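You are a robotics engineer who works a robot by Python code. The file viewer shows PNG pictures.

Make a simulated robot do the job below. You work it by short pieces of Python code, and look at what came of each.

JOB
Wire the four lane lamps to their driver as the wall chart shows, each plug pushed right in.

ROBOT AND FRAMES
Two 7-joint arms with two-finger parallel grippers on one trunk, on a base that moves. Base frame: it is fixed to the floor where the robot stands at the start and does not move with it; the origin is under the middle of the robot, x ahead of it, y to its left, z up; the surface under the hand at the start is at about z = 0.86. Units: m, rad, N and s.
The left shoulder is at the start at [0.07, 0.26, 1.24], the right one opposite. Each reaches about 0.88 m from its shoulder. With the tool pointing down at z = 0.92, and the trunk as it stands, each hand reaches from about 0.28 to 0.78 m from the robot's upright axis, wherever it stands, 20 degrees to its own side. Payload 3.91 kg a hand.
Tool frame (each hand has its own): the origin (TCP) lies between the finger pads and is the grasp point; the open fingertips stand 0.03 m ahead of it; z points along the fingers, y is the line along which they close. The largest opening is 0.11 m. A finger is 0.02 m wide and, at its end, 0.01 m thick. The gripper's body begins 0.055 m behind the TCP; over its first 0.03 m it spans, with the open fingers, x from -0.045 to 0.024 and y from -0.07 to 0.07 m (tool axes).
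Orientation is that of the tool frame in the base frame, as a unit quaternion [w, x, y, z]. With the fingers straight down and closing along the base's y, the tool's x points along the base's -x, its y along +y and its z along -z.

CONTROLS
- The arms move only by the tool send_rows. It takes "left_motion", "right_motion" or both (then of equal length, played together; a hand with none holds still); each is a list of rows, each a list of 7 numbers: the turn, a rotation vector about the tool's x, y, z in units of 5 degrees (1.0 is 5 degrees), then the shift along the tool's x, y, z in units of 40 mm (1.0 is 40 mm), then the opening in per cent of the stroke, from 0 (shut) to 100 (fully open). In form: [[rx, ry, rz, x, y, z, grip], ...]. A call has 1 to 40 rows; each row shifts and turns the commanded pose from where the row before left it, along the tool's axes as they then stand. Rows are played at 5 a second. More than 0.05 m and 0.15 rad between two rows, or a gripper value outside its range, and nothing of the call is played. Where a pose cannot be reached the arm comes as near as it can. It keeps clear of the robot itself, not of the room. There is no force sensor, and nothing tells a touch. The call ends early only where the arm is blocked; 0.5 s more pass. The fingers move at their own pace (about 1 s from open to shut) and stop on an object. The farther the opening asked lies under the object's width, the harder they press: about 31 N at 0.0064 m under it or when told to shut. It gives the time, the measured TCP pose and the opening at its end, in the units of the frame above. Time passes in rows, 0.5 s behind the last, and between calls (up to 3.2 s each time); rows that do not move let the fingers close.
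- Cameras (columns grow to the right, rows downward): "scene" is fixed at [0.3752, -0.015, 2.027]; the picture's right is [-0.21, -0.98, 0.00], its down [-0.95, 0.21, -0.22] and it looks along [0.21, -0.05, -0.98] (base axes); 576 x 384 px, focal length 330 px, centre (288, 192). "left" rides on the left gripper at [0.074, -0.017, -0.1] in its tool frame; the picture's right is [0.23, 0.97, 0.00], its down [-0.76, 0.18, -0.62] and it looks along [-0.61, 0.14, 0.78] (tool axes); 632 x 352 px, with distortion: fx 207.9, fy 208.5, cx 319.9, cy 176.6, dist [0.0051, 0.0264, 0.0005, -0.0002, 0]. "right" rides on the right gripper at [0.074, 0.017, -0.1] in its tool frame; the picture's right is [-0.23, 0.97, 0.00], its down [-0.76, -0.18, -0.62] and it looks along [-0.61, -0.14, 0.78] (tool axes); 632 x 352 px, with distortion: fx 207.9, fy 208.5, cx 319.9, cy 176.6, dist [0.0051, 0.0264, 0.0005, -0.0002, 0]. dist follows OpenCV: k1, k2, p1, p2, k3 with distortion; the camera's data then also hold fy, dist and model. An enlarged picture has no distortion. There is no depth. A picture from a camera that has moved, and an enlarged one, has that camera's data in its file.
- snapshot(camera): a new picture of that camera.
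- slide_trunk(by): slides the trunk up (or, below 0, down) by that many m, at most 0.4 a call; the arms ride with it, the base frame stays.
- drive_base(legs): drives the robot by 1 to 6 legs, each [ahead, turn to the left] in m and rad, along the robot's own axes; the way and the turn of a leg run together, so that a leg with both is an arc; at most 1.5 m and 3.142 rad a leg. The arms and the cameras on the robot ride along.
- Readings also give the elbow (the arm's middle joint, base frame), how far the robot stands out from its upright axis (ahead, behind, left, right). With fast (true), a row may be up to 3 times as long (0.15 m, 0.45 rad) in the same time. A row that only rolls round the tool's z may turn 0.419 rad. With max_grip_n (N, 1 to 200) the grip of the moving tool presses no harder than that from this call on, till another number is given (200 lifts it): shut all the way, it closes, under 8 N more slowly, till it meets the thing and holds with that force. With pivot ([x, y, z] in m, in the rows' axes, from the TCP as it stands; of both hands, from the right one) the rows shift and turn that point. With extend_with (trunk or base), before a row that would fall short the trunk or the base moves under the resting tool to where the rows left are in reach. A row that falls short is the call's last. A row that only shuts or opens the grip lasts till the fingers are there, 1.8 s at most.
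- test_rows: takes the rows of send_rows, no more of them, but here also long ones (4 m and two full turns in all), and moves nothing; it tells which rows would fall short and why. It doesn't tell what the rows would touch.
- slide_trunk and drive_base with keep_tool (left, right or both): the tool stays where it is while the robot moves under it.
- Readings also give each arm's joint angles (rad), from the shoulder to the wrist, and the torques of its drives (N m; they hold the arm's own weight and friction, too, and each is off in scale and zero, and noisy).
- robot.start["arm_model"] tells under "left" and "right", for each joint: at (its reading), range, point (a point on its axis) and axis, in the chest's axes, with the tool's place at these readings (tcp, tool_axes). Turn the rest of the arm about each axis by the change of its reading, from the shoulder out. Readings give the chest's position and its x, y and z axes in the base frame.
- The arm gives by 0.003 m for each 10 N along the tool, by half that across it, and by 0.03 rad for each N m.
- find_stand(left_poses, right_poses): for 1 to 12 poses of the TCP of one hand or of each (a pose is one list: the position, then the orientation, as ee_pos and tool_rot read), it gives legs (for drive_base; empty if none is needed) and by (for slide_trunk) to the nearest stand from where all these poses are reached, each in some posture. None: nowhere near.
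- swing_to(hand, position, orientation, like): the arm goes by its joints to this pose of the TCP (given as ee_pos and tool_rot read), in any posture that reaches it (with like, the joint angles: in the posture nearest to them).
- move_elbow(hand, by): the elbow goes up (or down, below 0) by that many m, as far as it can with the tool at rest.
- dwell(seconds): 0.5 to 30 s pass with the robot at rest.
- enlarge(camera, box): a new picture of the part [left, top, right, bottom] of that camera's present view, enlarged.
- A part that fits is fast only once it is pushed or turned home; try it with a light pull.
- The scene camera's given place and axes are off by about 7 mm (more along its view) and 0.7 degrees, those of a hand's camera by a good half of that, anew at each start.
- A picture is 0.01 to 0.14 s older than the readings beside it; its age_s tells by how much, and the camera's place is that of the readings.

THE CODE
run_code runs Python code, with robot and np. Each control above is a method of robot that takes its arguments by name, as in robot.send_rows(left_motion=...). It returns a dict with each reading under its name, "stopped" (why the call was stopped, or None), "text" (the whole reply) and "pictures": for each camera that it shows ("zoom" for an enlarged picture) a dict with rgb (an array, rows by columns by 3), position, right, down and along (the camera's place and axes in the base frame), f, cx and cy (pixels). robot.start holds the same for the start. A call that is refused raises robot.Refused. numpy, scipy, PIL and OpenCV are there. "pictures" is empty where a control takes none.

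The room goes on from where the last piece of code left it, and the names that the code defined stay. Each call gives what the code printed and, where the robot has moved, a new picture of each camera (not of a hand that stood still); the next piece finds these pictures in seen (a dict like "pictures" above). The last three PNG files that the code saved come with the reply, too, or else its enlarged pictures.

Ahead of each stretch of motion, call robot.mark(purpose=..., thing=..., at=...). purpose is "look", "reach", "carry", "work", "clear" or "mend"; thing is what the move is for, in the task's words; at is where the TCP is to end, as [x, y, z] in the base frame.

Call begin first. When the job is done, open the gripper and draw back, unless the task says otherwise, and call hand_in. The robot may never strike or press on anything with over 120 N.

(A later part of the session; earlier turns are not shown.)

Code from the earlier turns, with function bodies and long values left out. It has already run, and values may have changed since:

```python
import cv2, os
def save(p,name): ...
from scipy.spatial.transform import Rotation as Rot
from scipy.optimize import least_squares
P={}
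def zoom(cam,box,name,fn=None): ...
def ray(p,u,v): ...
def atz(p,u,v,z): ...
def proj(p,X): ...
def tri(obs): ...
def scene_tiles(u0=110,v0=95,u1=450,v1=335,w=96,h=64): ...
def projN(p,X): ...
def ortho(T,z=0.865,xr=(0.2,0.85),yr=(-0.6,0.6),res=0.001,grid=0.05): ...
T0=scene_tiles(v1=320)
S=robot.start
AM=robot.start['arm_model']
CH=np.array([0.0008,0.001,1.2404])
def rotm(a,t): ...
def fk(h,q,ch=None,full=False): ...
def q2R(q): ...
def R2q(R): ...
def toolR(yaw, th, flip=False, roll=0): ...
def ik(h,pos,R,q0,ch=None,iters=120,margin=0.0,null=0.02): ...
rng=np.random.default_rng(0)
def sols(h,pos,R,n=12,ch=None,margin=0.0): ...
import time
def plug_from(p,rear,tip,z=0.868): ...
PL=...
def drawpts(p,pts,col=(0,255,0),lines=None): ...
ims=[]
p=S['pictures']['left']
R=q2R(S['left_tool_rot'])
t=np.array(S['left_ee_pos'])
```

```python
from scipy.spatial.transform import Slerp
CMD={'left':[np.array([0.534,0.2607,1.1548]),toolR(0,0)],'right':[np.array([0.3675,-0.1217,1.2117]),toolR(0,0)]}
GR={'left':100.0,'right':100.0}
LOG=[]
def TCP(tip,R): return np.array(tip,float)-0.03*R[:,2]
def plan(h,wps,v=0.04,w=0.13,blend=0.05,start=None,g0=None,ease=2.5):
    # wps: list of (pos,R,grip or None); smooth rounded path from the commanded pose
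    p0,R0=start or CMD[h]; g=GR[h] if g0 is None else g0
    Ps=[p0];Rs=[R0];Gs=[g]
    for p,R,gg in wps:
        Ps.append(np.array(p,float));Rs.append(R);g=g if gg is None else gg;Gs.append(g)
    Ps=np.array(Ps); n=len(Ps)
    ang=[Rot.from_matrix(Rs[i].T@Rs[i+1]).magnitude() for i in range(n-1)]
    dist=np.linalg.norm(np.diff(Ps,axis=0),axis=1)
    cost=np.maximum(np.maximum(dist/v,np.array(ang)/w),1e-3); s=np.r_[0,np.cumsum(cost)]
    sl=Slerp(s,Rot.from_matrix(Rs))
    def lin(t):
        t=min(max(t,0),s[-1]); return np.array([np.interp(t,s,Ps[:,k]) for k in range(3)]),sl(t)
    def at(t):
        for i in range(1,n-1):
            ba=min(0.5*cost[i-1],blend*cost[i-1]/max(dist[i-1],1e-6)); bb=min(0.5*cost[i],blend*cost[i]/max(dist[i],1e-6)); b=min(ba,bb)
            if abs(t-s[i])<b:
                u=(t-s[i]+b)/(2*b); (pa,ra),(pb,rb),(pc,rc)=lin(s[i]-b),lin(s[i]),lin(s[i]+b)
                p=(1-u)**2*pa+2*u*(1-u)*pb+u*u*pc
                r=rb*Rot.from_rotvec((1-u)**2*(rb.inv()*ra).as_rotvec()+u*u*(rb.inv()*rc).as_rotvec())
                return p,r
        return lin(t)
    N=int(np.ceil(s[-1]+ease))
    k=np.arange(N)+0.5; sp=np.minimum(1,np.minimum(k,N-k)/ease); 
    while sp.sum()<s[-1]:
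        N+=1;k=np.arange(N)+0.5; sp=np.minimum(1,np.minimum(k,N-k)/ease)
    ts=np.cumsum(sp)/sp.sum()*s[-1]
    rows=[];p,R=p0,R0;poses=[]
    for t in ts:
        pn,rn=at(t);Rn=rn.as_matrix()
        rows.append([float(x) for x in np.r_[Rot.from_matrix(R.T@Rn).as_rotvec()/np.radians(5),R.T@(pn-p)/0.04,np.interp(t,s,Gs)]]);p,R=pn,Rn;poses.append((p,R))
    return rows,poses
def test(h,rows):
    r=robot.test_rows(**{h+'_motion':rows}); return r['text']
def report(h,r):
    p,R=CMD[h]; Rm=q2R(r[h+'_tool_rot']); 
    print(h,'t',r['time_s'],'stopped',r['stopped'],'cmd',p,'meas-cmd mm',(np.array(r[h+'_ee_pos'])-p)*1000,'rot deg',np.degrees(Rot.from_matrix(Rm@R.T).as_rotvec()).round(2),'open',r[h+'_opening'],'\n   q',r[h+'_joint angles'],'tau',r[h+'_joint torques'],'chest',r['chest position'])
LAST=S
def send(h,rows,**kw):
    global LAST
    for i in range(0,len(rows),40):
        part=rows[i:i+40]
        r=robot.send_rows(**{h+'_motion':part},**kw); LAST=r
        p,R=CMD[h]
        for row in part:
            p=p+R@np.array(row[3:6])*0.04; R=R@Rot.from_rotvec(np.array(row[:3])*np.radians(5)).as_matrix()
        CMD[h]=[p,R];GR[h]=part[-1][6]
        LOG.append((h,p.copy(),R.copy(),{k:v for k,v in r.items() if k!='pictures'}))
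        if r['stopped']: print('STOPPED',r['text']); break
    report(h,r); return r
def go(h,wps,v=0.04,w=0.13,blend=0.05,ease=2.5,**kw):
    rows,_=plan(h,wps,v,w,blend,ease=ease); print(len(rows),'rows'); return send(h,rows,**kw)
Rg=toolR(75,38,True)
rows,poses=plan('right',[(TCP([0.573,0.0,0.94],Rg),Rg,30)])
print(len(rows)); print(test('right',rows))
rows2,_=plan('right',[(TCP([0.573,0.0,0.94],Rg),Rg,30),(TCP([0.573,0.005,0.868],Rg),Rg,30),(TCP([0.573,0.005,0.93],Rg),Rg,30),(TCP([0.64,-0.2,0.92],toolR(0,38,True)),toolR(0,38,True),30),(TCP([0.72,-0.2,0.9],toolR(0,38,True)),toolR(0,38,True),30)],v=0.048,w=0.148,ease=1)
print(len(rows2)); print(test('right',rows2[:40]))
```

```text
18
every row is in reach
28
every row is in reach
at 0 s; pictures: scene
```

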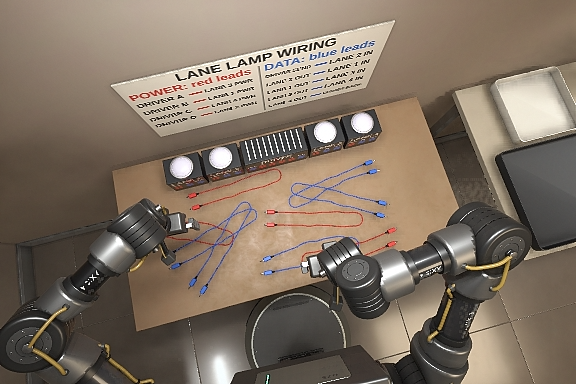

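```python
def tiles(cam,u0=0,v0=0,u1=632,v1=352,w=106,h=59):
    T=[]
    for v in np.linspace(v0,v1-h,int(np.ceil((v1-v0-h)/(h-8)))+1):
        for u in np.linspace(u0,u1-w,int(np.ceil((u1-u0-w)/(w-8)))+1):
            T.append(robot.enlarge(camera=cam,box=[float(round(u)),float(round(v)),float(round(u)+w),float(round(v)+h)])['pictures']['zoom'])
    return T
TL0=tiles('left',v1=230); TR0=tiles('right',u0=150,v1=230)
robot.mark(purpose='reach',thing='red lead plug for LANE 3 PWR',at=[float(x) for x in TCP([0.573,0.0,0.94],Rg)])
r=send('right',rows)
print(r['text'])
p=r['pictures']['right']; R=q2R(r['right_tool_rot']); print(R.T@(p['position']-np.array(r['right_ee_pos'])),R.T@p['right'],R.T@p['down'],R.T@p['along'])
R=CMD['right'][1];print(R.T@(p['position']-CMD['right'][0]),R.T@p['right'],R.T@p['down'],R.T@p['along'])
```

```text
right t 4.7 stopped None cmd [ 0.5682 -0.0178  0.9636] meas-cmd mm [-0.8197 -0.4595  0.3597] rot deg [-0.16 -0.09  0.1 ] open 0.033 
   q [1.499, 0.422, -1.696, 1.672, -0.763, -0.028, -1.67] tau [23.41, 0.85, 8.99, 0.57, 1.4, -0.04, 0.18] chest [0.0009, 0.001, 1.2409]
time_s: 4.7
left_ee_pos: [0.5347, 0.26, 1.1534]
left_tool_rot: [0.0, 0.0, 1.0, 0.0]
left_opening: 0.1098
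left_joint angles: [2.162, 0.536, -1.95, 1.689, -1.459, 0.49, 2.655]
left_joint torques: [19.25, -3.34, 6.43, -4.17, 0.07, -0.01, 0.09]
left_elbow: [0.3584, 0.4313, 1.4191]
right_ee_pos: [0.5674, -0.0183, 0.964]
right_tool_rot: [-0.197, 0.75, 0.577, 0.258]
right_opening: 0.033
right_joint angles: [1.499, 0.422, -1.696, 1.672, -0.763, -0.028, -1.67]
right_joint torques: [23.41, 0.85, 8.99, 0.57, 1.4, -0.04, 0.18]
right_elbow: [0.4289, -0.3865, 1.2105]
right joints allow a turn about the tool's z of: [4.887, -1.571]
trunk travel left (down, up): [-0.75, 0.19]
robot x, y, heading: [-0.0003, 0.0, -0.004]
stands out: [0.617, 0.284, 0.507, 0.455]
chest position: [0.0009, 0.001, 1.2409]
chest axes: [[1.0, 0.0, -0.0002], [0.0, 1.0, -0.0001], [0.0002, 0.0001, 1.0]]
Traceback (most recent call last):
  File "code15", line 12, in <module>
    p=r['pictures']['right']; R=q2R(r['right_tool_rot']); print(R.T@(p['position']-np.array(r['right_ee_pos'])),R.T@p['right'],R.T@p['down'],R.T@p['along'])
      ~~~~~~~~~~~~~^^^^^^^^^
KeyError: 'right'
at 5 s; pictures: scene, right, 122_zoom.png, 123_zoom.png, 124_zoom.png
```

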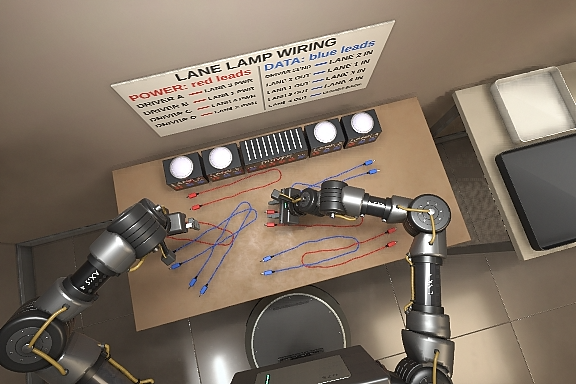

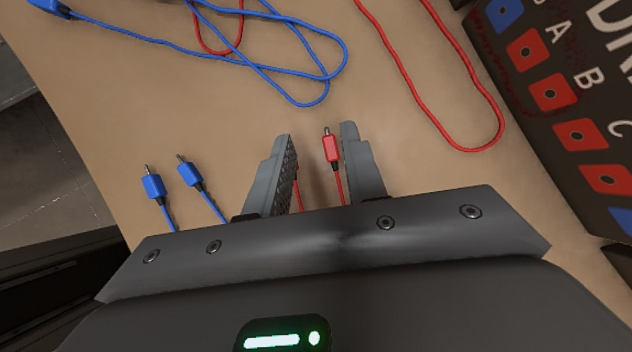

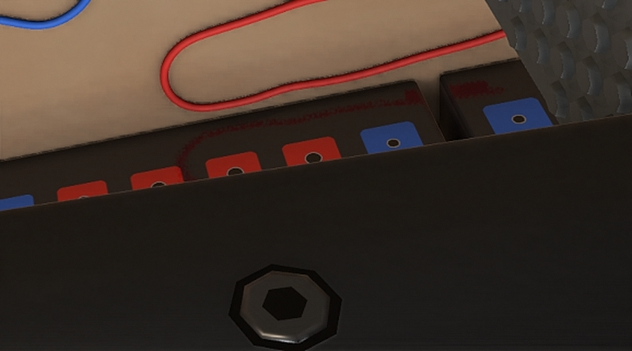

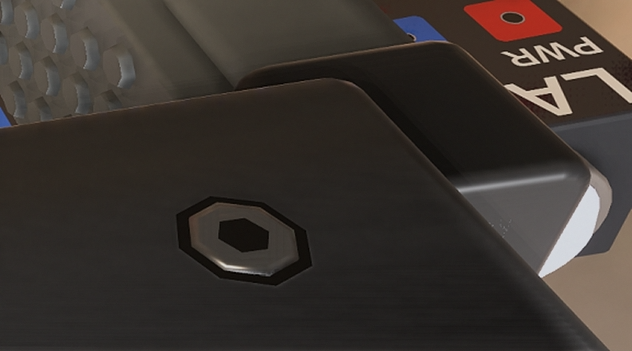

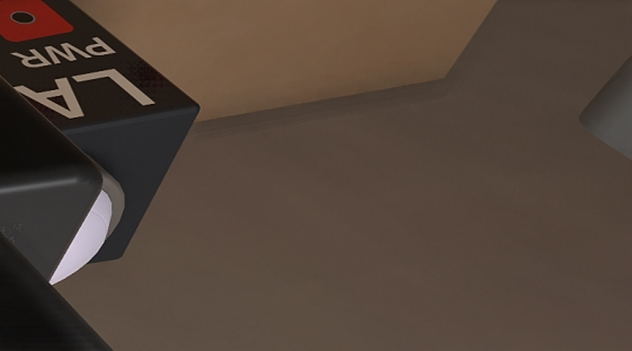

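```python
p=seen['right']; R=q2R(r['right_tool_rot']); print(R.T@(p['position']-np.array(r['right_ee_pos'])),R.T@p['right'],R.T@p['down'],R.T@p['along'])
R=CMD['right'][1];print(R.T@(p['position']-CMD['right'][0]),R.T@p['right'],R.T@p['down'],R.T@p['along'])
TR1=tiles('right',v1=280)
zoom('right',[270,110,376,169],'h1');zoom('right',[470,0,632,150],'h2');zoom('right',[125,145,231,204],'h3')
```

```text
[ 0.0714  0.0166 -0.0996] [-0.2277  0.9737  0.0003] [-0.7616 -0.178  -0.623 ] [-0.6066 -0.1421  0.7822]
[ 0.0714  0.0157 -0.1001] [-0.225   0.9743 -0.0009] [-0.7607 -0.1763 -0.6246] [-0.6088 -0.1399  0.7809]
at 5 s; pictures: h1.png, h2.png, h3.png
```

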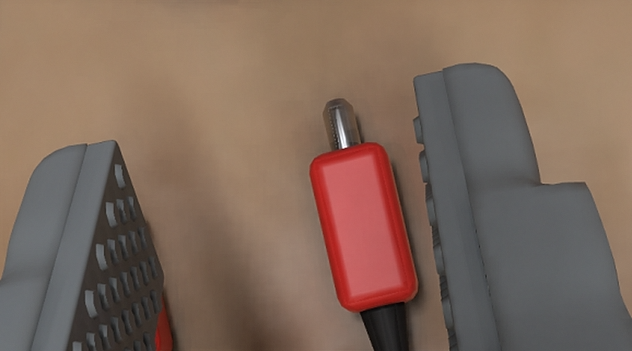

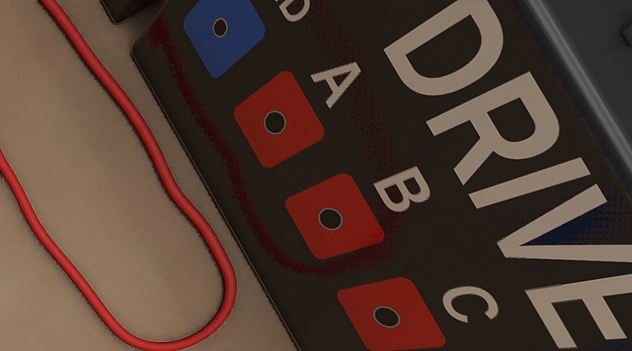

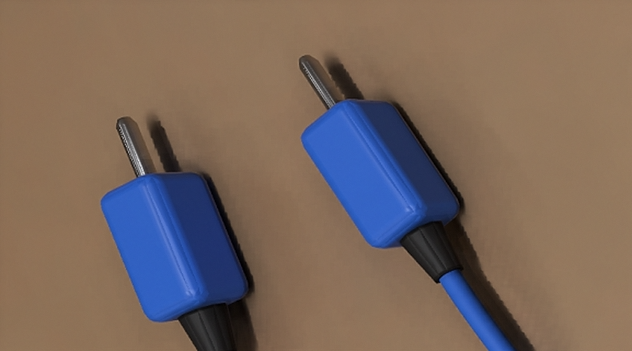

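```python
MOUNT0={'left':(np.array([0.074,-0.017,-0.1]),np.array([[0.2284,0.9736,0],[-0.7614,0.1784,-0.6232],[-0.6068,0.1425,0.782]]).T),
        'right':(np.array([0.074,0.017,-0.1]),np.array([[-0.2284,0.9736,0],[-0.7614,-0.1784,-0.6232],[-0.6068,-0.1425,0.782]]).T)}
def orth(M):
    U,_,Vt=np.linalg.svd(M); return U@Vt
MOUNT0={k:(v[0],orth(v[1])) for k,v in MOUNT0.items()}
CAL={'left':np.zeros(6),'right':np.zeros(6),'scene':np.zeros(6)}
VIEWS={}
def mkview(name,cam,T,tcp=None,opening=None):
    p=T[0]; Rc=orth(np.stack([p['right'],p['down'],p['along']],1))
    V=dict(name=name,cam=cam,T=list(T),Rc0=Rc,pc0=np.array(p['position']),d=np.zeros(6),open=opening)
    if cam!='scene': V['Rt']=Rc@MOUNT0[cam][1].T; V['pt']=np.array(tcp)
    VIEWS[name]=V; return V
def toolpose(V,d=None):
    d=V['d'] if d is None else d
    return V['pt']+d[:3],Rot.from_rotvec(d[3:]).as_matrix()@V['Rt']
def mount(cam,c=None):
    c=CAL[cam] if c is None else c
    return MOUNT0[cam][0]+c[:3],MOUNT0[cam][1]@Rot.from_rotvec(c[3:]).as_matrix()
def campose(V,c=None,d=None):
    c=CAL[V['cam']] if c is None else c
    if V['cam']=='scene': return V['pc0']+c[:3],V['Rc0']@Rot.from_rotvec(c[3:]).as_matrix()
    pt,Rt=toolpose(V,d); m,Rm=mount(V['cam'],c)
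    return pt+Rt@m,Rt@Rm
def nproj(V,X,pose=None):
    pc,Rc=pose or campose(V); d=(np.asarray(X)-pc)@Rc; return d[...,:2]/d[...,2:3]
def sample(V,W,pose=None):
    n=nproj(V,W,pose); out=np.zeros(W.shape[:2]+(3,),np.float32); best=np.zeros(W.shape[:2],np.float32)
    for p in V['T']:
        u=(p['cx']+p['f']*n[...,0]-0.5).astype(np.float32); v=(p['cy']+p['f']*n[...,1]-0.5).astype(np.float32); h,w=p['rgb'].shape[:2]
        m=np.minimum(np.minimum(u,w-1-u),np.minimum(v,h-1-v)); m=np.where(m>0,m+p['f'],0); k=m>best
        if k.any():
            im=cv2.remap(p['rgb'],u,v,cv2.INTER_LINEAR); out[k]=im[k]; best[k]=m[k]
    return out,best>0
mkview('S0','scene',T0); mkview('L0','left',TL0,[0.5343,0.2603,1.1541],0.1098); mkview('R0','right',TR0,[0.3675,-0.1217,1.2115],0.11)
mkview('R1','right',TR1,(CMD['right'][0]+np.array(r['right_ee_pos']))/2,0.033)
names=['L1P','L1I','L1O','L2P','L2I','L2O','SEND','A','B','C','D','BACK','L3P','L3I','L3O','L4P','L4I','L4O']
mp=[(288,119),(329,118),(370,116),(426,114),(466,112),(507,110),(564,108),(600,106),(637,105),(674,103),(711,102),(747,100),(803,98),(844,96),(885,94),(940,92),(981,90),(1022,89)]
SOCK={}
for n,(c,rw) in zip(names,mp):
    X=np.array([0.85-rw*0.001,0.6-c*0.001,0.865]); pc=VIEWS['S0']['pc0']; SOCK[n]=pc+(X-pc)*(0.902-pc[2])/(0.865-pc[2])
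print({k:v.round(3).tolist() for k,v in SOCK.items()})
FYAW={n:np.radians(2.3) for n in names}
def facegrid(X,yaw,half=0.02,res=0.0001):
    a=np.arange(-half,half+res/2,res); ey=np.array([np.sin(yaw),-np.cos(yaw),0]); ez=np.array([0,0,-1.0])
    return X+a[None,:,None]*ey+a[:,None,None]*ez
rowsim=[]
for vn in ['S0','L0','R0','R1']:
    rowsim.append(np.hstack([cv2.resize(sample(VIEWS[vn],facegrid(SOCK[n],FYAW[n],0.02,0.0002))[0],(140,140),interpolation=cv2.INTER_AREA) for n in names[:9]]))
    rowsim.append(np.hstack([cv2.resize(sample(VIEWS[vn],facegrid(SOCK[n],FYAW[n],0.02,0.0002))[0],(140,140),interpolation=cv2.INTER_AREA) for n in names[9:]]))
save(np.vstack(rowsim).astype(np.uint8),'f.png')
```

```text
{'L1P': [0.72, 0.302, 0.902], 'L1I': [0.721, 0.262, 0.902], 'L1O': [0.723, 0.222, 0.902], 'L2P': [0.725, 0.168, 0.902], 'L2I': [0.726, 0.129, 0.902], 'L2O': [0.728, 0.09, 0.902], 'SEND': [0.73, 0.034, 0.902], 'A': [0.732, -0.0, 0.902], 'B': [0.733, -0.036, 0.902], 'C': [0.735, -0.072, 0.902], 'D': [0.736, -0.108, 0.902], 'BACK': [0.738, -0.143, 0.902], 'L3P': [0.74, -0.197, 0.902], 'L3I': [0.742, -0.237, 0.902], 'L3O': [0.744, -0.276, 0.902], 'L4P': [0.746, -0.33, 0.902], 'L4I': [0.748, -0.369, 0.902], 'L4O': [0.749, -0.409, 0.902]}
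at 5 s; pictures: f.png
```

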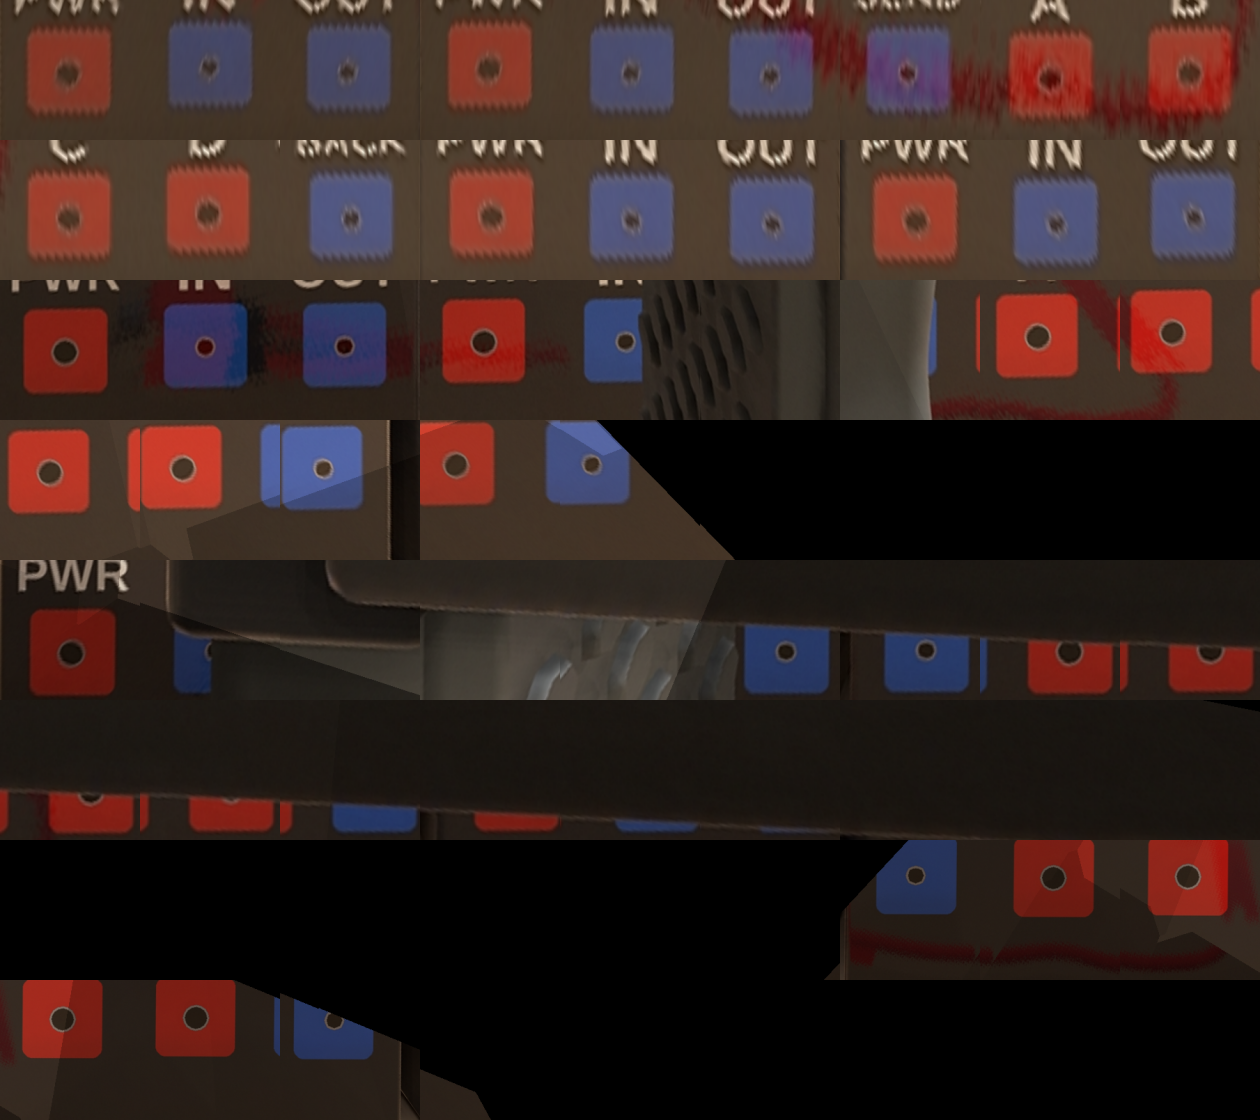

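```python
def isred(n): return n in('A','B','C','D') or n.endswith('P')
def det_sock(V,n,X=None,search=0.012,show=False):
    X=SOCK[n] if X is None else X; res=0.0001; red=isred(n)
    scene=V['cam']=='scene'; rt=0.016 if scene else 0.0065
    W=facegrid(X,FYAW[n],search+rt,res); im,ok=sample(V,W)
    ch=im[...,0] if red else im[...,2]
    if scene: ch=(im[...,0]-im[...,1]) if red else (im[...,2]-im[...,1])
    a=np.arange(-rt,rt+res/2,res); xx,yy=np.meshgrid(a,a); rr=np.hypot(xx,yy); rh=0.0033 if red else 0.0023
    t=(rr>rh).astype(np.float32)
    if scene: t=t*((abs(xx)<0.012)&(abs(yy)<0.012))
    t=cv2.GaussianBlur(t.astype(np.float32),(0,0),2)
    c=cv2.matchTemplate(ch.astype(np.float32),t,cv2.TM_CCOEFF_NORMED); c=np.nan_to_num(c)
    i,j=np.unravel_index(np.argmax(c),c.shape); sc=c[i,j]
    if not(0<i<c.shape[0]-1 and 0<j<c.shape[1]-1): return None,0,im
    di=0.5*(c[i-1,j]-c[i+1,j])/(c[i-1,j]-2*sc+c[i+1,j]); dj=0.5*(c[i,j-1]-c[i,j+1])/(c[i,j-1]-2*sc+c[i,j+1])
    k=len(a)//2; P3=W[i+k,j+k]+di*(W[1,0]-W[0,0])+dj*(W[0,1]-W[0,0])
    if not ok[i+k,j+k]: sc=0
    im=im.copy(); cv2.circle(im,(int((j+k+dj)*16),int((i+k+di)*16)),int(rh/res*16),(0,255,0),1,cv2.LINE_AA,4)
    return nproj(V,P3),float(sc),im
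SOBS={}
for vn,ns in [('S0',names),('L0',['L1P','L1I','L1O','L2P','L2I','A','B','C','D','BACK','L3P','L3I']),('R0',['L1P','L2O','SEND']),('R1',['SEND','A','B','C','D'])]:
    o=[]
    for n in ns:
        uv,sc,im=det_sock(VIEWS[vn],n,search=0.016 if vn!='S0' else 0.006); o.append((n,round(sc,2)))
        if sc>0.7: SOBS[(vn,n)]=uv
    print(vn,o)
# plug model
DIM=dict(L=0.028,W=0.015,H=0.014,r=0.002,zt=0.860)
def plugT(x,y,yaw,D=None):
    D=D or DIM; return np.array([x,y,D['zt']+D['H']/2]),rotm([0,0,1],yaw)
from scipy.spatial import ConvexHull
_c=np.array([[a,b,c] for a in(-1,1) for b in(-1,1) for c in(-1,1)],float)
def sil_support(pose,c,Rp,nrm,D):
    # support value of the projected rounded box along 2D normals nrm (normalised image coordinates)
    pc,Rc=pose; K=(c+(_c*(np.array([D['L'],D['W'],D['H']])/2-D['r']))@Rp.T-pc)@Rc
    a=K[:,:2]@nrm.T; z=K[:,2:3]; r=D['r']
    s=(a*z+r*np.sqrt(a*a+z*z-r*r))/(z*z-r*r)
    return s.max(0),K
_ang=np.linspace(0,2*np.pi,360,endpoint=False); _N=np.stack([np.cos(_ang),np.sin(_ang)],1)
def sil_normals(pose,c,Rp,D):
    s,K=sil_support(pose,c,Rp,_N[:4],D); uv=K[:,:2]/K[:,2:3]; hv=uv[ConvexHull(uv).vertices]; e=np.roll(hv,-1,0)-hv
    n=np.stack([e[:,1],-e[:,0]],1); n/=np.linalg.norm(n,axis=1)[:,None]
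    return np.vstack([_N,n])
def sil_dist(pose,c,Rp,pts,D):
    N=sil_normals(pose,c,Rp,D); s,K=sil_support(pose,c,Rp,N,D); return (pts@N.T-s).max(1)*1247
def best_tile(V,n):
    b=None
    for p in V['T']:
        h,w=p['rgb'].shape[:2]; u=p['cx']+p['f']*n[0]; v=p['cy']+p['f']*n[1]; m=min(u,w-u,v,h-v)
        if b is None or m>b[0]: b=(m,p)
    return b[1]
def crop(V,n,half,f=None):
    # virtual pinhole crop round normalised point n
    f=f or V['T'][0]['f']; a=(np.arange(-half,half+1))/f; xx,yy=np.meshgrid(n[0]+a,n[1]+a)
    W=np.stack([xx,yy,np.ones_like(xx)],-1); im,ok=sample(V,W,(np.zeros(3),np.eye(3))); return im,ok,f
def colourness(im,red):
    return im[...,0]-1.3*im[...,1] if red else im[...,2]-0.45*(im[...,0]+im[...,1])-8
def plug_contour(V,c,red,pose=None):
    pose=pose or campose(V); n=nproj(V,c,pose); f=V['T'][0]['f']; dep=(c-pose[0])@pose[1][:,2]
    half=int(0.034/dep*f*np.sqrt(1+n@n)); im,ok,f=crop(V,n,half)
    d=cv2.GaussianBlur(colourness(im,red),(0,0),0.7); k=max(3,int(0.0075/dep*f)|1)
    m0=(d>22).astype(np.uint8); mo=cv2.morphologyEx(m0,cv2.MORPH_OPEN,cv2.getStructuringElement(cv2.MORPH_ELLIPSE,(k,k)))
    nl,lab,st,cen=cv2.connectedComponentsWithStats(mo)
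    if nl<2: return None,im,(n,half,f)
    i=1+np.argmin(np.linalg.norm(cen[1:]-half,axis=1)); m=cv2.dilate((lab==i).astype(np.uint8),np.ones((k//2|1,k//2|1),np.uint8))&m0
    cs,_=cv2.findContours(m,cv2.RETR_EXTERNAL,cv2.CHAIN_APPROX_NONE); cs=max(cs,key=len)[:,0].astype(float)
    tg=np.roll(cs,-4,0)-np.roll(cs,4,0); nr=np.stack([-tg[:,1],tg[:,0]],1); nr/=np.linalg.norm(nr,axis=1)[:,None]+1e-9
    if np.mean(((cs-cs.mean(0))*nr).sum(1))<0: nr=-nr
    t=np.arange(-5,4.01,0.25); S_=cs[:,None]+t[None,:,None]*nr[:,None]
    pr=cv2.remap(d,S_[...,0].astype(np.float32),S_[...,1].astype(np.float32),cv2.INTER_LINEAR)
    pts=[]
    for q,nn,p in zip(cs,nr,pr):
        hi=p[:8].mean(); lo=p[-6:].mean()
        if hi-lo<20: continue
        th=(hi+lo)/2; idx=np.where((p[:-1]>=th)&(p[1:]<th))[0]
        if len(idx)==0: continue
        j=idx[-1]; pts.append(q+nn*(t[j]+0.25*(p[j]-th)/(p[j]-p[j+1])))
    pts=np.array(pts); pts=pts[::max(1,len(pts)//120)]
    return n+(pts-half)/f,im,(n,half,f)
PLUG={k:np.array([v[0],v[1],np.radians(v[2])]) for k,v in PL.items()}
PLUG['R4a'][:]=[0.591,0.475,np.radians(76)];PLUG['R4b'][:]=[0.630,0.45,np.radians(80)];PLUG['B1b'][:]=[0.5,0.376,np.radians(108)]
POBS={};ims=[]
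for vn,ns in [('S0',[k for k in PL if k not in('R4a','R4b','B1b')]),('L0',['R1a','R1b','R2a','R2b','R4a','R4b','B1a','B1b']),('R0',['R1a','R1b','R2b','B3a','B3b','R3a','R3b','B4a','B4b','B5a','B1a','B1b','R4a','R4b']),('R1',['R2b','B3a','B3b'])]:
    for n in ns:
        pts,im,(n0,half,f)=plug_contour(VIEWS[vn],plugT(*PLUG[n])[0],n[0]=='R')
        s=120/im.shape[0]; im=cv2.resize(im,(120,120),interpolation=cv2.INTER_AREA)
        if pts is not None:
            POBS[(vn,n)]=pts
            for u,v in ((pts-n0)*f+half)*s: im[int(np.clip(v,0,119)),int(np.clip(u,0,119))]=(0,255,0)
        cv2.putText(im,vn+n,(0,12),0,0.4,(255,255,255),1); ims.append(im)
def sheet(ims,nc=10):
    ims=list(ims)
    while len(ims)%nc: ims.append(np.zeros_like(ims[0]))
    return np.vstack([np.hstack(ims[i:i+nc]) for i in range(0,len(ims),nc)]).astype(np.uint8)
save(sheet(ims),'f.png')
```

```text
S0 [('L1P', 0.93), ('L1I', 0.93), ('L1O', 0.93), ('L2P', 0.93), ('L2I', 0.94), ('L2O', 0.92), ('SEND', 0.92), ('A', 0.88), ('B', 0.87), ('C', 0.93), ('D', 0.93), ('BACK', 0.94), ('L3P', 0.93), ('L3I', 0.94), ('L3O', 0.93), ('L4P', 0.93), ('L4I', 0.93), ('L4O', 0.93)]
L0 [('L1P', 0.99), ('L1I', 0.98), ('L1O', 0.98), ('L2P', 0.99), ('L2I', 0.57), ('A', 0.99), ('B', 0.98), ('C', 0.98), ('D', 0.98), ('BACK', 0.94), ('L3P', 0.98), ('L3I', 0.89)]
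R0 [('L1P', 0.98), ('L2O', 0.98), ('SEND', 0.63)]
R1 [('SEND', 0.95), ('A', 0.98), ('B', 0.97), ('C', 0.89), ('D', 0.98)]
at 5 s; pictures: f.png
```

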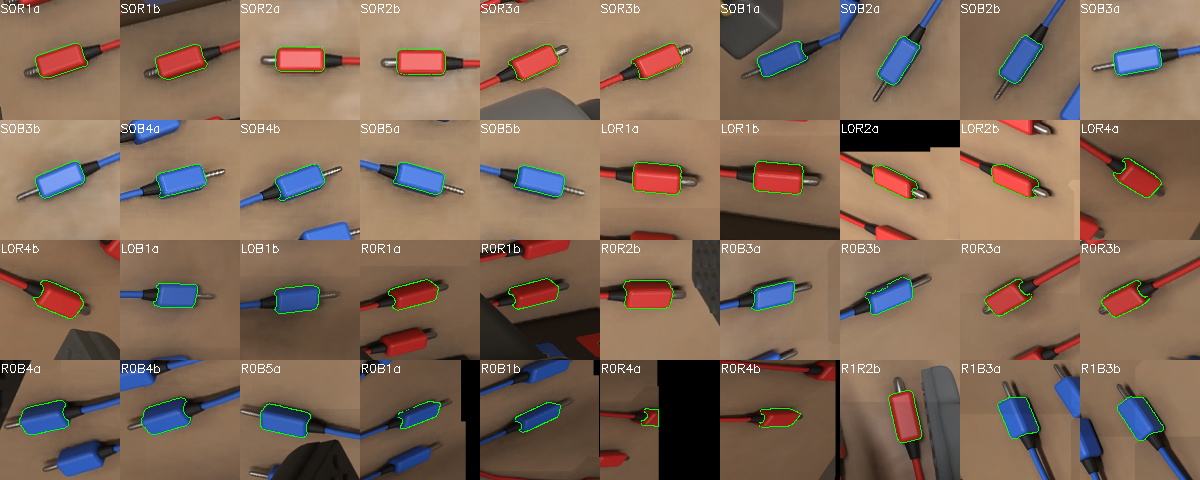

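```python
def hullpts(pts,tol=0.8/1247):
    h=ConvexHull(pts); d=(pts@h.equations[:,:2].T+h.equations[:,2]).max(1); return pts[d>-tol]
for k in [('R0','R4a'),('R0','R4b'),('R0','B1a'),('R0','B1b')]: POBS.pop(k,None)
POBS={k:hullpts(v,0.8/VIEWS[k[0]]['T'][0]['f']) for k,v in POBS.items()}
POBS={k:v[::max(1,len(v)//40)] for k,v in POBS.items()}
def npix(p,u,v): return np.array([(u+0.5-p['cx'])/p['f'],(v+0.5-p['cy'])/p['f']])
FOBS=[('right',0.11,1,-1,npix(P['f_right0'],340,86)),('right',0.11,-1,-1,npix(P['f_right0'],410,214)),('right',0.11,1,1,npix(P['f_right1'],177,90)),('right',0.11,-1,1,npix(P['f_right1'],175,245)),
('left',0.11,1,-1,npix(P['f_left0'],372,88)),('left',0.11,-1,-1,npix(P['f_left0'],372,242)),('left',0.11,1,1,npix(P['f_left1'],190,81)),('left',0.11,-1,1,npix(P['f_left1'],120,207)),
('right',0.033,1,-1,npix(P['h1'],115,139)),('right',0.033,-1,-1,npix(P['h1'],163,277)),('right',0.033,1,1,npix(P['h1'],413,76))]
BOX={'L1':['L1P','L1I','L1O'],'L2':['L2P','L2I','L2O'],'DR':['SEND','A','B','C','D','BACK'],'L3':['L3P','L3I','L3O'],'L4':['L4P','L4I','L4O']}
BOXOF={n:b for b,ns in BOX.items() for n in ns}
PAR={}
for c in CAL: PAR['cal_'+c]=CAL[c].copy()
for b,ns in BOX.items(): m=np.mean([SOCK[n] for n in ns],0); PAR['box_'+b]=np.array([m[0],m[1],np.radians(2.3)])
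PAR['sock']=np.array([0.902,0.04,0.036]); PAR['dim']=np.array([0.028,0.015,0.014,0.002,0.86]); PAR['fing']=np.array([0.01,0.0005,0.03])
def sockpos(n,PAR):
    b=BOXOF[n]; x,y,a=PAR['box_'+b]; ns=BOX[b]; o=((len(ns)-1)/2-ns.index(n))*(PAR['sock'][2] if b=='DR' else PAR['sock'][1])
    return np.array([x-np.sin(a)*o,y+np.cos(a)*o,PAR['sock'][0]])
def dimof(PAR): return dict(zip(['L','W','H','r','zt'],PAR['dim']))
def BA(verbose=True):
    used=sorted({k[0] for k in SOBS}|{k[0] for k in POBS})
    for vn in used:
        if VIEWS[vn]['cam']!='scene': PAR.setdefault('v_'+vn,np.zeros(6))
    for (vn,n) in POBS: PAR.setdefault('p_'+n,PLUG[n].copy())
    blocks=[]
    def pose(vn,Q): V=VIEWS[vn]; return campose(V,Q['cal_'+V['cam']],Q.get('v_'+vn))
    def deps(vn): V=VIEWS[vn]; return ['cal_'+V['cam']]+([] if V['cam']=='scene' else ['v_'+vn])
    for (vn,n),uv in SOBS.items():
        f=VIEWS[vn]['T'][0]['f']; blocks.append((('s',vn,n),deps(vn)+['box_'+BOXOF[n],'sock'],lambda Q,vn=vn,n=n,uv=uv,f=f:(nproj(None,sockpos(n,Q),pose(vn,Q))-uv)*f/0.4))
    for (vn,n),pts in POBS.items():
        f=VIEWS[vn]['T'][0]['f']
        def fn(Q,vn=vn,n=n,pts=pts,f=f):
            D=dimof(Q); d=sil_dist(pose(vn,Q),*plugT(*Q['p_'+n],D),pts,D)*f/1247
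            return np.sign(d)*np.sqrt(2*(np.sqrt(1+d*d)-1))/1.2
        blocks.append((('p',vn,n),deps(vn)+['p_'+n,'dim'],fn))
    for i,(cam,op,sx,sy,uv) in enumerate(FOBS):
        blocks.append((('f',cam,i),['cal_'+cam,'fing'],lambda Q,cam=cam,op=op,sx=sx,sy=sy,uv=uv:(nproj(None,np.array([sx*Q['fing'][0],sy*(op/2+Q['fing'][1]),Q['fing'][2]]),mount(cam,Q['cal_'+cam]))-uv)*1247/2.0))
    for c in CAL: blocks.append((('c',c),['cal_'+c],lambda Q,c=c:Q['cal_'+c]/(np.array([.004]*3+[.006]*3) if c!='scene' else np.array([.007,.007,.012]+[.012]*3))))
    for k in PAR:
        if k.startswith('v_'): blocks.append((('v',k),[k],lambda Q,k=k:Q[k]/np.array([.0005]*3+[.001]*3)))
        if k.startswith('box_'): blocks.append((('b',k),[k],lambda Q,k=k:np.array([(Q[k][2]-Q['box_DR'][2])/0.02])))
        if k.startswith('p_'): blocks.append((('pp',k),[k],lambda Q,k=k:(Q[k]-PLUG[k[2:]])/np.array([.05,.05,1])))
    blocks.append((('fing',),['fing'],lambda Q:(Q['fing']-[0.01,0.0005,0.03])/[0.001,0.0007,0.0007]))
    keys=list(PAR); off=dict(zip(keys,np.r_[0,np.cumsum([len(PAR[k]) for k in keys])])); nx=sum(len(PAR[k]) for k in keys)
    for it in range(12):
        Hs=np.zeros((nx,nx));g=np.zeros(nx);tot=0
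        for nm,dp,fn in blocks:
            r0=fn(PAR); idx=[];J=[]
            for k in dp:
                for j in range(len(PAR[k])):
                    o=PAR[k][j];PAR[k][j]=o+1e-6;J.append((fn(PAR)-r0)/1e-6);PAR[k][j]=o;idx.append(off[k]+j)
            J=np.array(J).T; Hs[np.ix_(idx,idx)]+=J.T@J; g[idx]+=J.T@r0; tot+=r0@r0
        dx=-np.linalg.solve(Hs+1e-6*np.diag(np.diag(Hs)),g)*(0.7 if it<4 else 1)
        for k in keys: PAR[k]=PAR[k]+dx[off[k]:off[k]+len(PAR[k])]
        if np.abs(dx).max()<2e-5: break
    sd=np.sqrt(np.diag(np.linalg.inv(Hs)))
    for c in CAL: CAL[c]=PAR['cal_'+c].copy()
    for vn in used:
        if 'v_'+vn in PAR: VIEWS[vn]['d']=PAR['v_'+vn].copy()
    for n in names: SOCK[n]=sockpos(n,PAR); FYAW[n]=PAR['box_'+BOXOF[n]][2]
    DIM.update(dimof(PAR))
    for k in keys:
        if k.startswith('p_'): PLUG[k[2:]]=PAR[k].copy()
    print('iters',it,'cost',tot)
    if verbose:
        for k in keys:
            if not k.startswith('p_'): print(k,PAR[k],'+-',sd[off[k]:off[k]+len(PAR[k])])
        print([(nm,round(float(np.sqrt(np.mean(fn(PAR)**2))),1)) for nm,dp,fn in blocks if np.sqrt(np.mean(fn(PAR)**2))>1.2])
t=time.time();BA();print(time.time()-t)
for k,v in PLUG.items(): print(k,v[:2],round(np.degrees(v[2]),1))
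```

```text
iters 11 cost 362.6999375586458
cal_left [-0.001  -0.0021 -0.0004 -0.0032 -0.0023  0.0002] +- [0.0004 0.0002 0.0007 0.0016 0.0012 0.0012]
cal_right [-0.0035  0.0012  0.0004 -0.0104  0.0029 -0.0043] +- [0.0003 0.0002 0.0008 0.001  0.0009 0.0011]
cal_scene [ 0.0071 -0.0008  0.0096 -0.0013  0.0038 -0.011 ] +- [0.0025 0.0017 0.0016 0.0022 0.0015 0.0011]
box_L1 [0.7253 0.2607 0.0516] +- [0.0006 0.0005 0.0026]
box_L2 [0.7324 0.1262 0.0544] +- [0.0006 0.0004 0.0032]
box_DR [ 0.7419 -0.0581  0.0519] +- [0.0006 0.0005 0.0013]
box_L3 [ 0.7514 -0.2426  0.0519] +- [0.0007 0.0006 0.0031]
box_L4 [ 0.7585 -0.3774  0.0521] +- [0.0008 0.0008 0.0045]
sock [0.9004 0.0399 0.0359] +- [0.0009 0.0001 0.0001]
dim [0.0272 0.0134 0.0137 0.0027 0.8611] +- [0.0001 0.     0.0001 0.0001 0.0009]
fing [0.0097 0.0008 0.0297] +- [0.0001 0.0002 0.0006]
v_L0 [-0.0001  0.0002 -0.0003  0.     -0.0001 -0.    ] +- [0.0004 0.0004 0.0004 0.001  0.001  0.0009]
v_R0 [ 0.0003  0.0001  0.0003 -0.0009 -0.0002 -0.0006] +- [0.0004 0.0004 0.0004 0.0008 0.0009 0.0007]
v_R1 [-0.0002 -0.0002  0.0001 -0.0003 -0.0009  0.0003] +- [0.0004 0.0004 0.0004 0.0009 0.0008 0.0007]
[(('s', 'R1', 'B'), 1.9), (('s', 'R1', 'C'), 1.9), (('p', 'R0', 'B3a'), 1.2)]
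9.056564092636108
R1a [0.6478 0.2588] 97.3
R1b [0.6933 0.2645] 97.2
R2a [0.5318 0.0089] 77.6
R2b [ 0.5766 -0.0007] 77.7
R3a [ 0.379  -0.3941] -78.1
R3b [ 0.4247 -0.407 ] -79.1
R4a [0.5929 0.4698] 74.0
R4b [0.6325 0.4461] 80.3
B1a [0.459  0.3563] 101.8
B1b [0.5028 0.3708] 109.3
B2a [0.3606 0.275 ] 137.3
B2b [0.3928 0.307 ] 135.9
B3a [0.3715 0.0491] 88.6
B3b [0.4186 0.0431] 100.4
B4a [ 0.6482 -0.3983] -87.0
B4b [ 0.6849 -0.3919] -81.6
B5a [ 0.4862 -0.3824] -118.3
B5b [ 0.5282 -0.4013] -115.5
at 5 s; pictures: none, as the robot has not moved
```

```python
def grasp_pose(x,y,yaw,th,ahead=0.002,clear=0.0017):
    R=toolR(np.degrees(yaw),th,True); tip=np.array([x+ahead*np.cos(yaw),y+ahead*np.sin(yaw),DIM['zt']+0.01*np.sin(np.radians(th))+clear])
    return TCP(tip,R),R
def mark(purpose,thing,p): robot.mark(purpose=purpose,thing=thing,at=[float(x) for x in p])
def pct(o): return 100*o/0.11
NV=[0]
def look(h,pts=(),boxes=(),name=None):
    # enlargements of the resting hand camera round world points
    NV[0]+=1; name=name or '%s%d'%(h[0].upper(),NV[0]+1)
    z=robot.enlarge(camera=h,box=[0.,0.,632.,352.])['pictures']['zoom']
    V=mkview(name,h,[z],(CMD[h][0]+np.array(LAST[h+'_ee_pos']))/2,LAST[h+'_opening']); V['full']=z; V['T']=[]
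    V['cmd']=(CMD[h][0].copy(),CMD[h][1].copy())
    for X in pts: addtile(V,X)
    return V
def addtile(V,X,n=None):
    n=nproj(V,X) if n is None else n; u=319.9+207.9*n[0]; v=176.6+208.5*n[1]
    if not(0<u<632 and 0<v<352): return
    u=float(np.clip(round(u-53),0,632-106)); v=float(np.clip(round(v-29.5),0,352-59))
    V['T'].append(robot.enlarge(camera=V['cam'],box=[u,v,u+106,v+59])['pictures']['zoom']); return V['T'][-1]
pg,Rg=grasp_pose(*PLUG['R2b'],38)
mark('reach','red lead plug for LANE 3 PWR',pg)
go('right',[(pg,Rg,pct(0.03))],v=0.02)
c=plugT(*PLUG['R2b'])[0]; ax=rotm([0,0,1],PLUG['R2b'][2])[:,0]
V=look('right',[c+0.018*ax,c-0.008*ax]+[SOCK[n] for n in BOX['DR']])
im,ok,f=crop(V,nproj(V,c),300); save(im.astype(np.uint8),'f.png')
```

```text
7 rows
right t 6.5 stopped None cmd [ 0.5731 -0.0168  0.8926] meas-cmd mm [-1.0259 -0.364  -1.3852] rot deg [-0.22  0.07 -0.01] open 0.03 
   q [1.388, 0.379, -1.766, 1.527, -0.656, 0.002, -1.834] tau [22.08, -0.06, 8.8, 0.87, 1.45, 0.0, 0.05] chest [-0.0007, -0.0004, 1.2418]
at 6 s; pictures: scene, right, f.png
```

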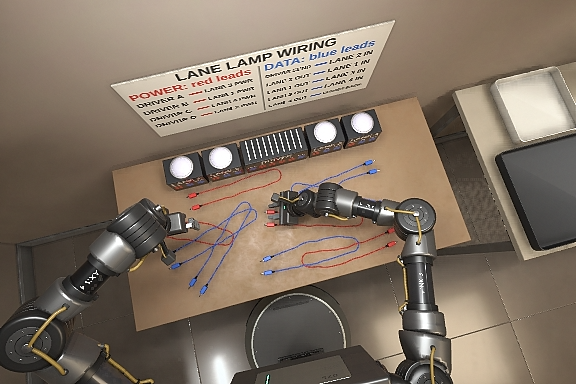

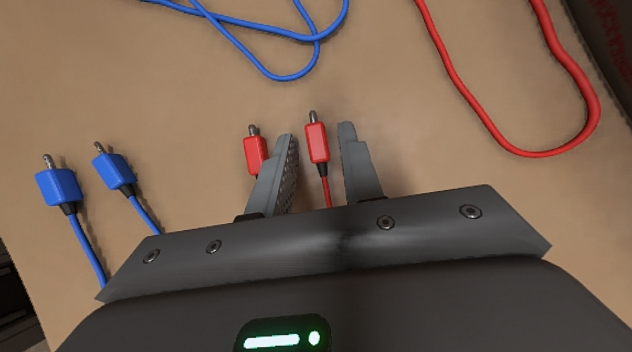

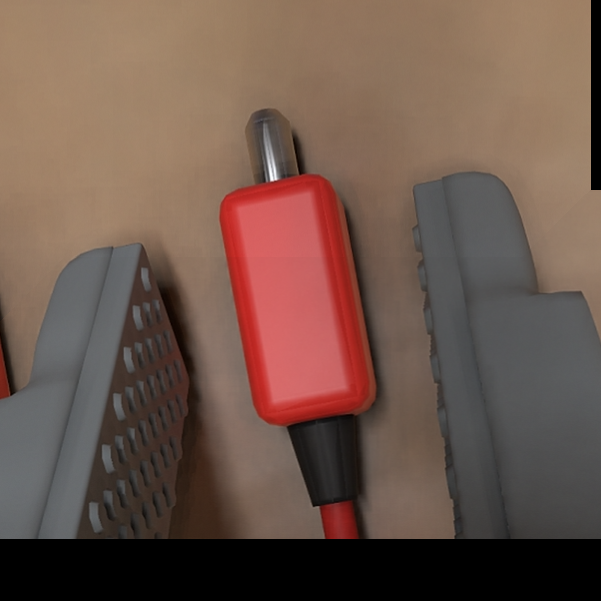

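```python
def sil_points(pose,c,Rp,D,n=100):
    N=sil_normals(pose,c,Rp,D); N=N[np.argsort(np.arctan2(N[:,1],N[:,0]))]; s,K=sil_support(pose,c,Rp,N,D)
    # polygon from half planes
    N2=np.roll(N,-1,0);s2=np.roll(s,-1); det=N[:,0]*N2[:,1]-N[:,1]*N2[:,0]; k=np.abs(det)>1e-5
    X=np.stack([(s*N2[:,1]-s2*N[:,1])[k]/det[k],(N[:,0]*s2-N2[:,0]*s)[k]/det[k]],1)
    X=np.vstack([X,X[:1]]); L=np.r_[0,np.cumsum(np.linalg.norm(np.diff(X,axis=0),axis=1))]; t=np.linspace(0,L[-1],n,endpoint=False)
    f=lambda t:np.stack([np.interp(t%L[-1],L,X[:,0]),np.interp(t%L[-1],L,X[:,1])],1)
    Q=f(t); tg=f(t+L[-1]/400)-f(t-L[-1]/400); nr=np.stack([tg[:,1],-tg[:,0]],1); nr/=np.linalg.norm(nr,axis=1)[:,None]
    return Q,nr
def overlay(V,c,Rp,half=220,pts=None,pose=None,n0=None,extra=()):
    pose=pose or campose(V); n0=nproj(V,c,pose) if n0 is None else n0; im,ok,f=crop(V,n0,half); im=np.ascontiguousarray(im.astype(np.uint8))
    Q,nr=sil_points(pose,c,Rp,DIM,160)
    for u,v in (Q-n0)*f+half: cv2.circle(im,(int(round(u)),int(round(v))),0,(0,255,0),-1)
    if pts is not None:
        for u,v in (pts-n0)*f+half: cv2.circle(im,(int(round(u)),int(round(v))),0,(0,255,255),-1)
    for X in extra:
        u,v=(nproj(V,X,pose)-n0)*f+half; cv2.drawMarker(im,(int(round(u)),int(round(v))),(255,255,0),cv2.MARKER_CROSS,9,1)
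    return im
for n in ['B3a','B3b','R2a']: addtile(V,plugT(*PLUG[n])[0])
ims=[]
for n in ['R2b','B3a','B3b']:
    pts,im,_=plug_contour(V,plugT(*PLUG[n])[0],n[0]=='R'); pts=hullpts(pts); POBS[(V['name'],n)]=pts[::max(1,len(pts)//40)]
    ims.append(overlay(V,*plugT(*PLUG[n]),200,pts))
save(np.hstack(ims),'f.png')
BA()
ims=[overlay(V,*plugT(*PLUG[n]),200,POBS[(V['name'],n)]) for n in ['R2b','B3a','B3b']]
save(np.hstack(ims),'g.png')
```

```text
iters 11 cost 428.1433807158097
cal_left [-0.0011 -0.0021 -0.0003 -0.0027 -0.0024  0.0006] +- [0.0004 0.0002 0.0007 0.0016 0.0012 0.0011]
cal_right [-0.0035  0.0013  0.0005 -0.0106  0.0022 -0.0044] +- [0.0003 0.0002 0.0007 0.001  0.0008 0.001 ]
cal_scene [ 0.0079 -0.0009  0.0095 -0.002   0.004  -0.0106] +- [0.0025 0.0017 0.0015 0.0021 0.0015 0.0011]
box_L1 [0.7253 0.2605 0.0511] +- [0.0005 0.0005 0.0026]
box_L2 [0.7323 0.126  0.0541] +- [0.0004 0.0004 0.0032]
box_DR [ 0.7417 -0.0582  0.0514] +- [0.0004 0.0004 0.0013]
box_L3 [ 0.7512 -0.2427  0.0516] +- [0.0005 0.0006 0.0031]
box_L4 [ 0.7582 -0.3774  0.0516] +- [0.0007 0.0007 0.0045]
sock [0.9003 0.0399 0.0359] +- [0.0008 0.0001 0.0001]
dim [0.0273 0.0135 0.0136 0.0028 0.8612] +- [0.0001 0.     0.0001 0.0001 0.0008]
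fing [0.0097 0.0008 0.0298] +- [0.0001 0.0002 0.0005]
v_L0 [ 0.0001  0.0001 -0.0003  0.     -0.0001 -0.0001] +- [0.0004 0.0004 0.0004 0.001  0.001  0.0009]
v_R0 [ 0.0003  0.0001  0.0003 -0.0004  0.     -0.0007] +- [0.0004 0.0004 0.0004 0.0008 0.0009 0.0006]
v_R1 [-0.0003 -0.0003  0.0001 -0.0006 -0.0014 -0.0003] +- [0.0003 0.0003 0.0003 0.0009 0.0008 0.0006]
v_R2 [ 0.0002  0.0002 -0.0001  0.0001  0.0009  0.001 ] +- [0.0003 0.0003 0.0003 0.001  0.0008 0.0006]
[(('s', 'R1', 'B'), 1.9), (('s', 'R1', 'C'), 1.9), (('p', 'R0', 'B3a'), 1.3)]
at 6 s; pictures: f.png, g.png
```

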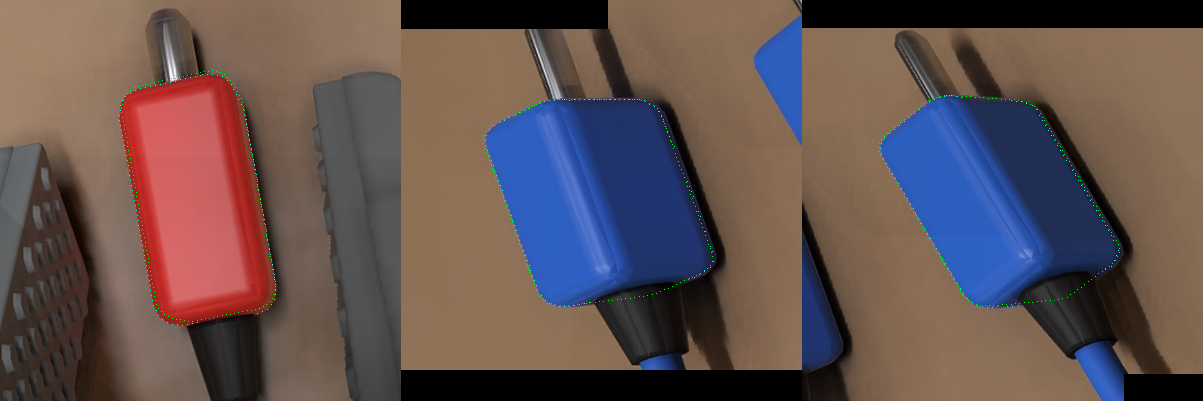

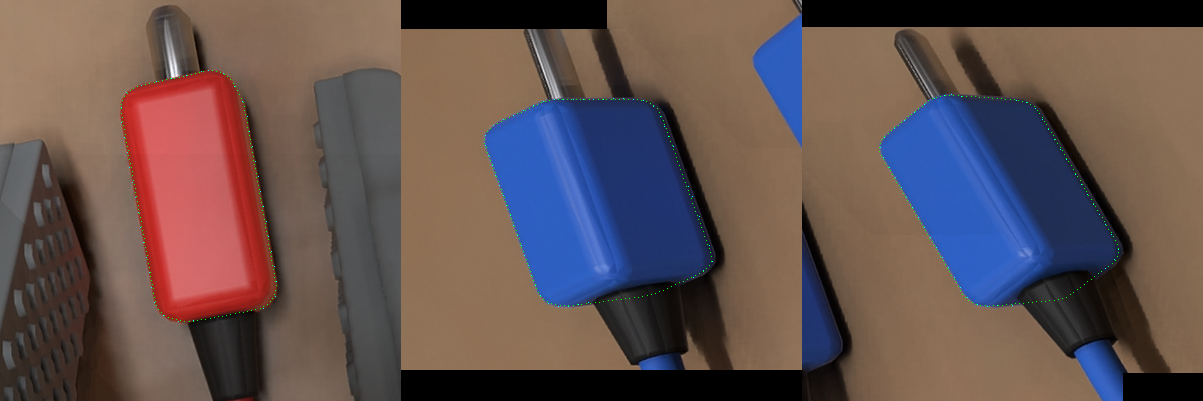

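```python
def axis_s(V,n,c,Rp):
    pc,Rc=campose(V); d=Rc@np.r_[n,1]; A=np.stack([Rp[:,0],-d],1); s=np.linalg.lstsq(A,pc-c,rcond=None)[0]; return s[0],np.linalg.norm(A@s-(pc-c))
c,Rp=plugT(*PLUG['R2b']); print('red tip',axis_s(V,nproj(V,c)+(np.array([167,5])-200)/V['T'][0]['f'],c,Rp))
c2,Rp2=plugT(*PLUG['B3b']); print('blue tip',axis_s(V,nproj(V,c2)+(np.array([901-802,32])-200)/V['T'][0]['f'],c2,Rp2))
def fit_plug(V,c,Rp,red,sig=(0.01,0.01,0.003,0.01,0.01,0.3),pts=None,keep=None):
    pose=campose(V)
    if pts is None:
        pts,im,_=plug_contour(V,c,red); pts=hullpts(pts)
    if keep is not None: pts=pts[keep(pts)]
    def un(x): return c+Rp@x[:3],Rp@Rot.from_rotvec(x[3:]).as_matrix()
    def fn(x):
        d=sil_dist(pose,*un(x),pts,DIM); return np.r_[np.sign(d)*np.sqrt(2*(np.sqrt(1+d*d)-1))*np.sqrt(40/len(pts))/0.8,x/np.array(sig)]
    s=least_squares(fn,np.zeros(6),x_scale=[.001]*3+[.03]*3,diff_step=None); sd=np.sqrt(np.diag(np.linalg.inv(s.jac.T@s.jac)))
    d=sil_dist(pose,*un(s.x),pts,DIM)
    return (*un(s.x),dict(x=s.x,sd=sd,med=np.median(np.abs(d)),pts=pts))
c1,R1_,inf=fit_plug(V,c,Rp,True); print(inf['x'],inf['sd'],inf['med'])
pt,Rt=toolpose(V); HOLD={}
HOLD['right']=dict(c=Rt.T@(c1-pt),R=Rt.T@R1_,red=True); print(HOLD)
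def centre_hold(h):
    H=HOLD[h]; H['c']=H['c'].copy(); H['c'][1]=0; a=H['R'][:,0].copy(); a[1]=0; a/=np.linalg.norm(a); y=np.array([0,np.sign(H['R'][1,1]),0.]); H['R']=np.stack([a,y,np.cross(a,y)],1)
centre_hold('right')
PINL={True:0.0105,False:0.0145}
def sock_frame(n): return SOCK[n].copy(),rotm([0,0,1],FYAW[n])
def ins_pose(h,n,gap,dz=0.0,X=None):
    # tool pose that puts the pin tip 'gap' before the socket's mouth, on its axis
    H=HOLD[h]; Xs,Rs=sock_frame(n); Xs=Xs if X is None else X; R=Rs@H['R'].T
    c=Xs-Rs[:,0]*(gap+PINL[H['red']]+DIM['L']/2)+[0,0,dz]; return c-R@H['c'],R
def grip(h,o,n=1,**kw): return send(h,[[0,0,0,0,0,0,float(pct(o))]]*n,**kw)
p0,R0=CMD['right']; p1,R1=ins_pose('right','L3P',0.02); p2,_=ins_pose('right','L3P',0.075,0.035)
wps=[(p0+[0,0,0.085],R0,0),(p2,R1,0),(p1,R1,0)]
rows,_=plan('right',wps,v=0.03,w=0.11,blend=0.04,g0=0); print(len(rows),test('right',rows))
mark('reach','red lead plug for LANE 3 PWR',p0); grip('right',0)
mark('carry','red lead plug to LANE 3 PWR',p1); send('right',rows)
def held(V,h):
    pt,Rt=toolpose(V); H=HOLD[h]; return pt+Rt@H['c'],Rt@H['R']
def look_ins(h,n):
    V=look(h); c,Rp=held(V,h); addtile(V,c+Rp[:,0]*0.022); addtile(V,c-Rp[:,0]*0.004)
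    for m in names:
        if abs(SOCK[m][1]-SOCK[n][1])<0.13: addtile(V,SOCK[m])
    return V
V=look_ins('right','L3P'); c,Rp=held(V,'right')
save(overlay(V,c,Rp,330,n0=nproj(V,c+Rp[:,0]*0.02),extra=[SOCK['L3P'],c+Rp[:,0]*(DIM['L']/2+PINL[True])]),'f.png')
```

```text
red tip (np.float64(0.023302733519598298), np.float64(0.0002468460701150341))
blue tip (np.float64(0.02764143120903233), np.float64(0.00014589970847018156))
[-0.0002 -0.0001  0.001  -0.0182 -0.0036  0.002 ] [0.0001 0.     0.0003 0.0057 0.0086 0.0027] 0.2558462322886727
{'right': {'c': array([-0.0012,  0.0004,  0.028 ]), 'R': array([[ 0.7921, -0.0136,  0.6102],
       [-0.0035, -0.9998, -0.0177],
       [ 0.6103,  0.0119, -0.7921]]), 'red': True}}
20 every row is in reach
right t 7.2 stopped None cmd [ 0.5731 -0.0168  0.8926] meas-cmd mm [-0.9259 -0.364  -1.6852] rot deg [-0.22  0.07 -0.01] open 0.0128 
   q [1.388, 0.379, -1.768, 1.527, -0.656, 0.002, -1.834] tau [21.83, -0.1, 8.97, 1.11, 1.4, 0.14, 0.09] chest [-0.0006, -0.0003, 1.2418]
right t 11.7 stopped None cmd [ 0.6889 -0.2059  0.9232] meas-cmd mm [ 0.2838 -3.3099  0.9563] rot deg [-0.09  0.02  0.16] open 0.0128 
   q [1.464, 0.517, -1.724, 1.508, -0.909, -0.586, -0.791] tau [22.98, 0.15, 8.68, 0.15, 1.05, -0.5, 0.09] chest [0.0001, 0.0005, 1.2364]
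at 12 s; pictures: scene, right, f.png
```

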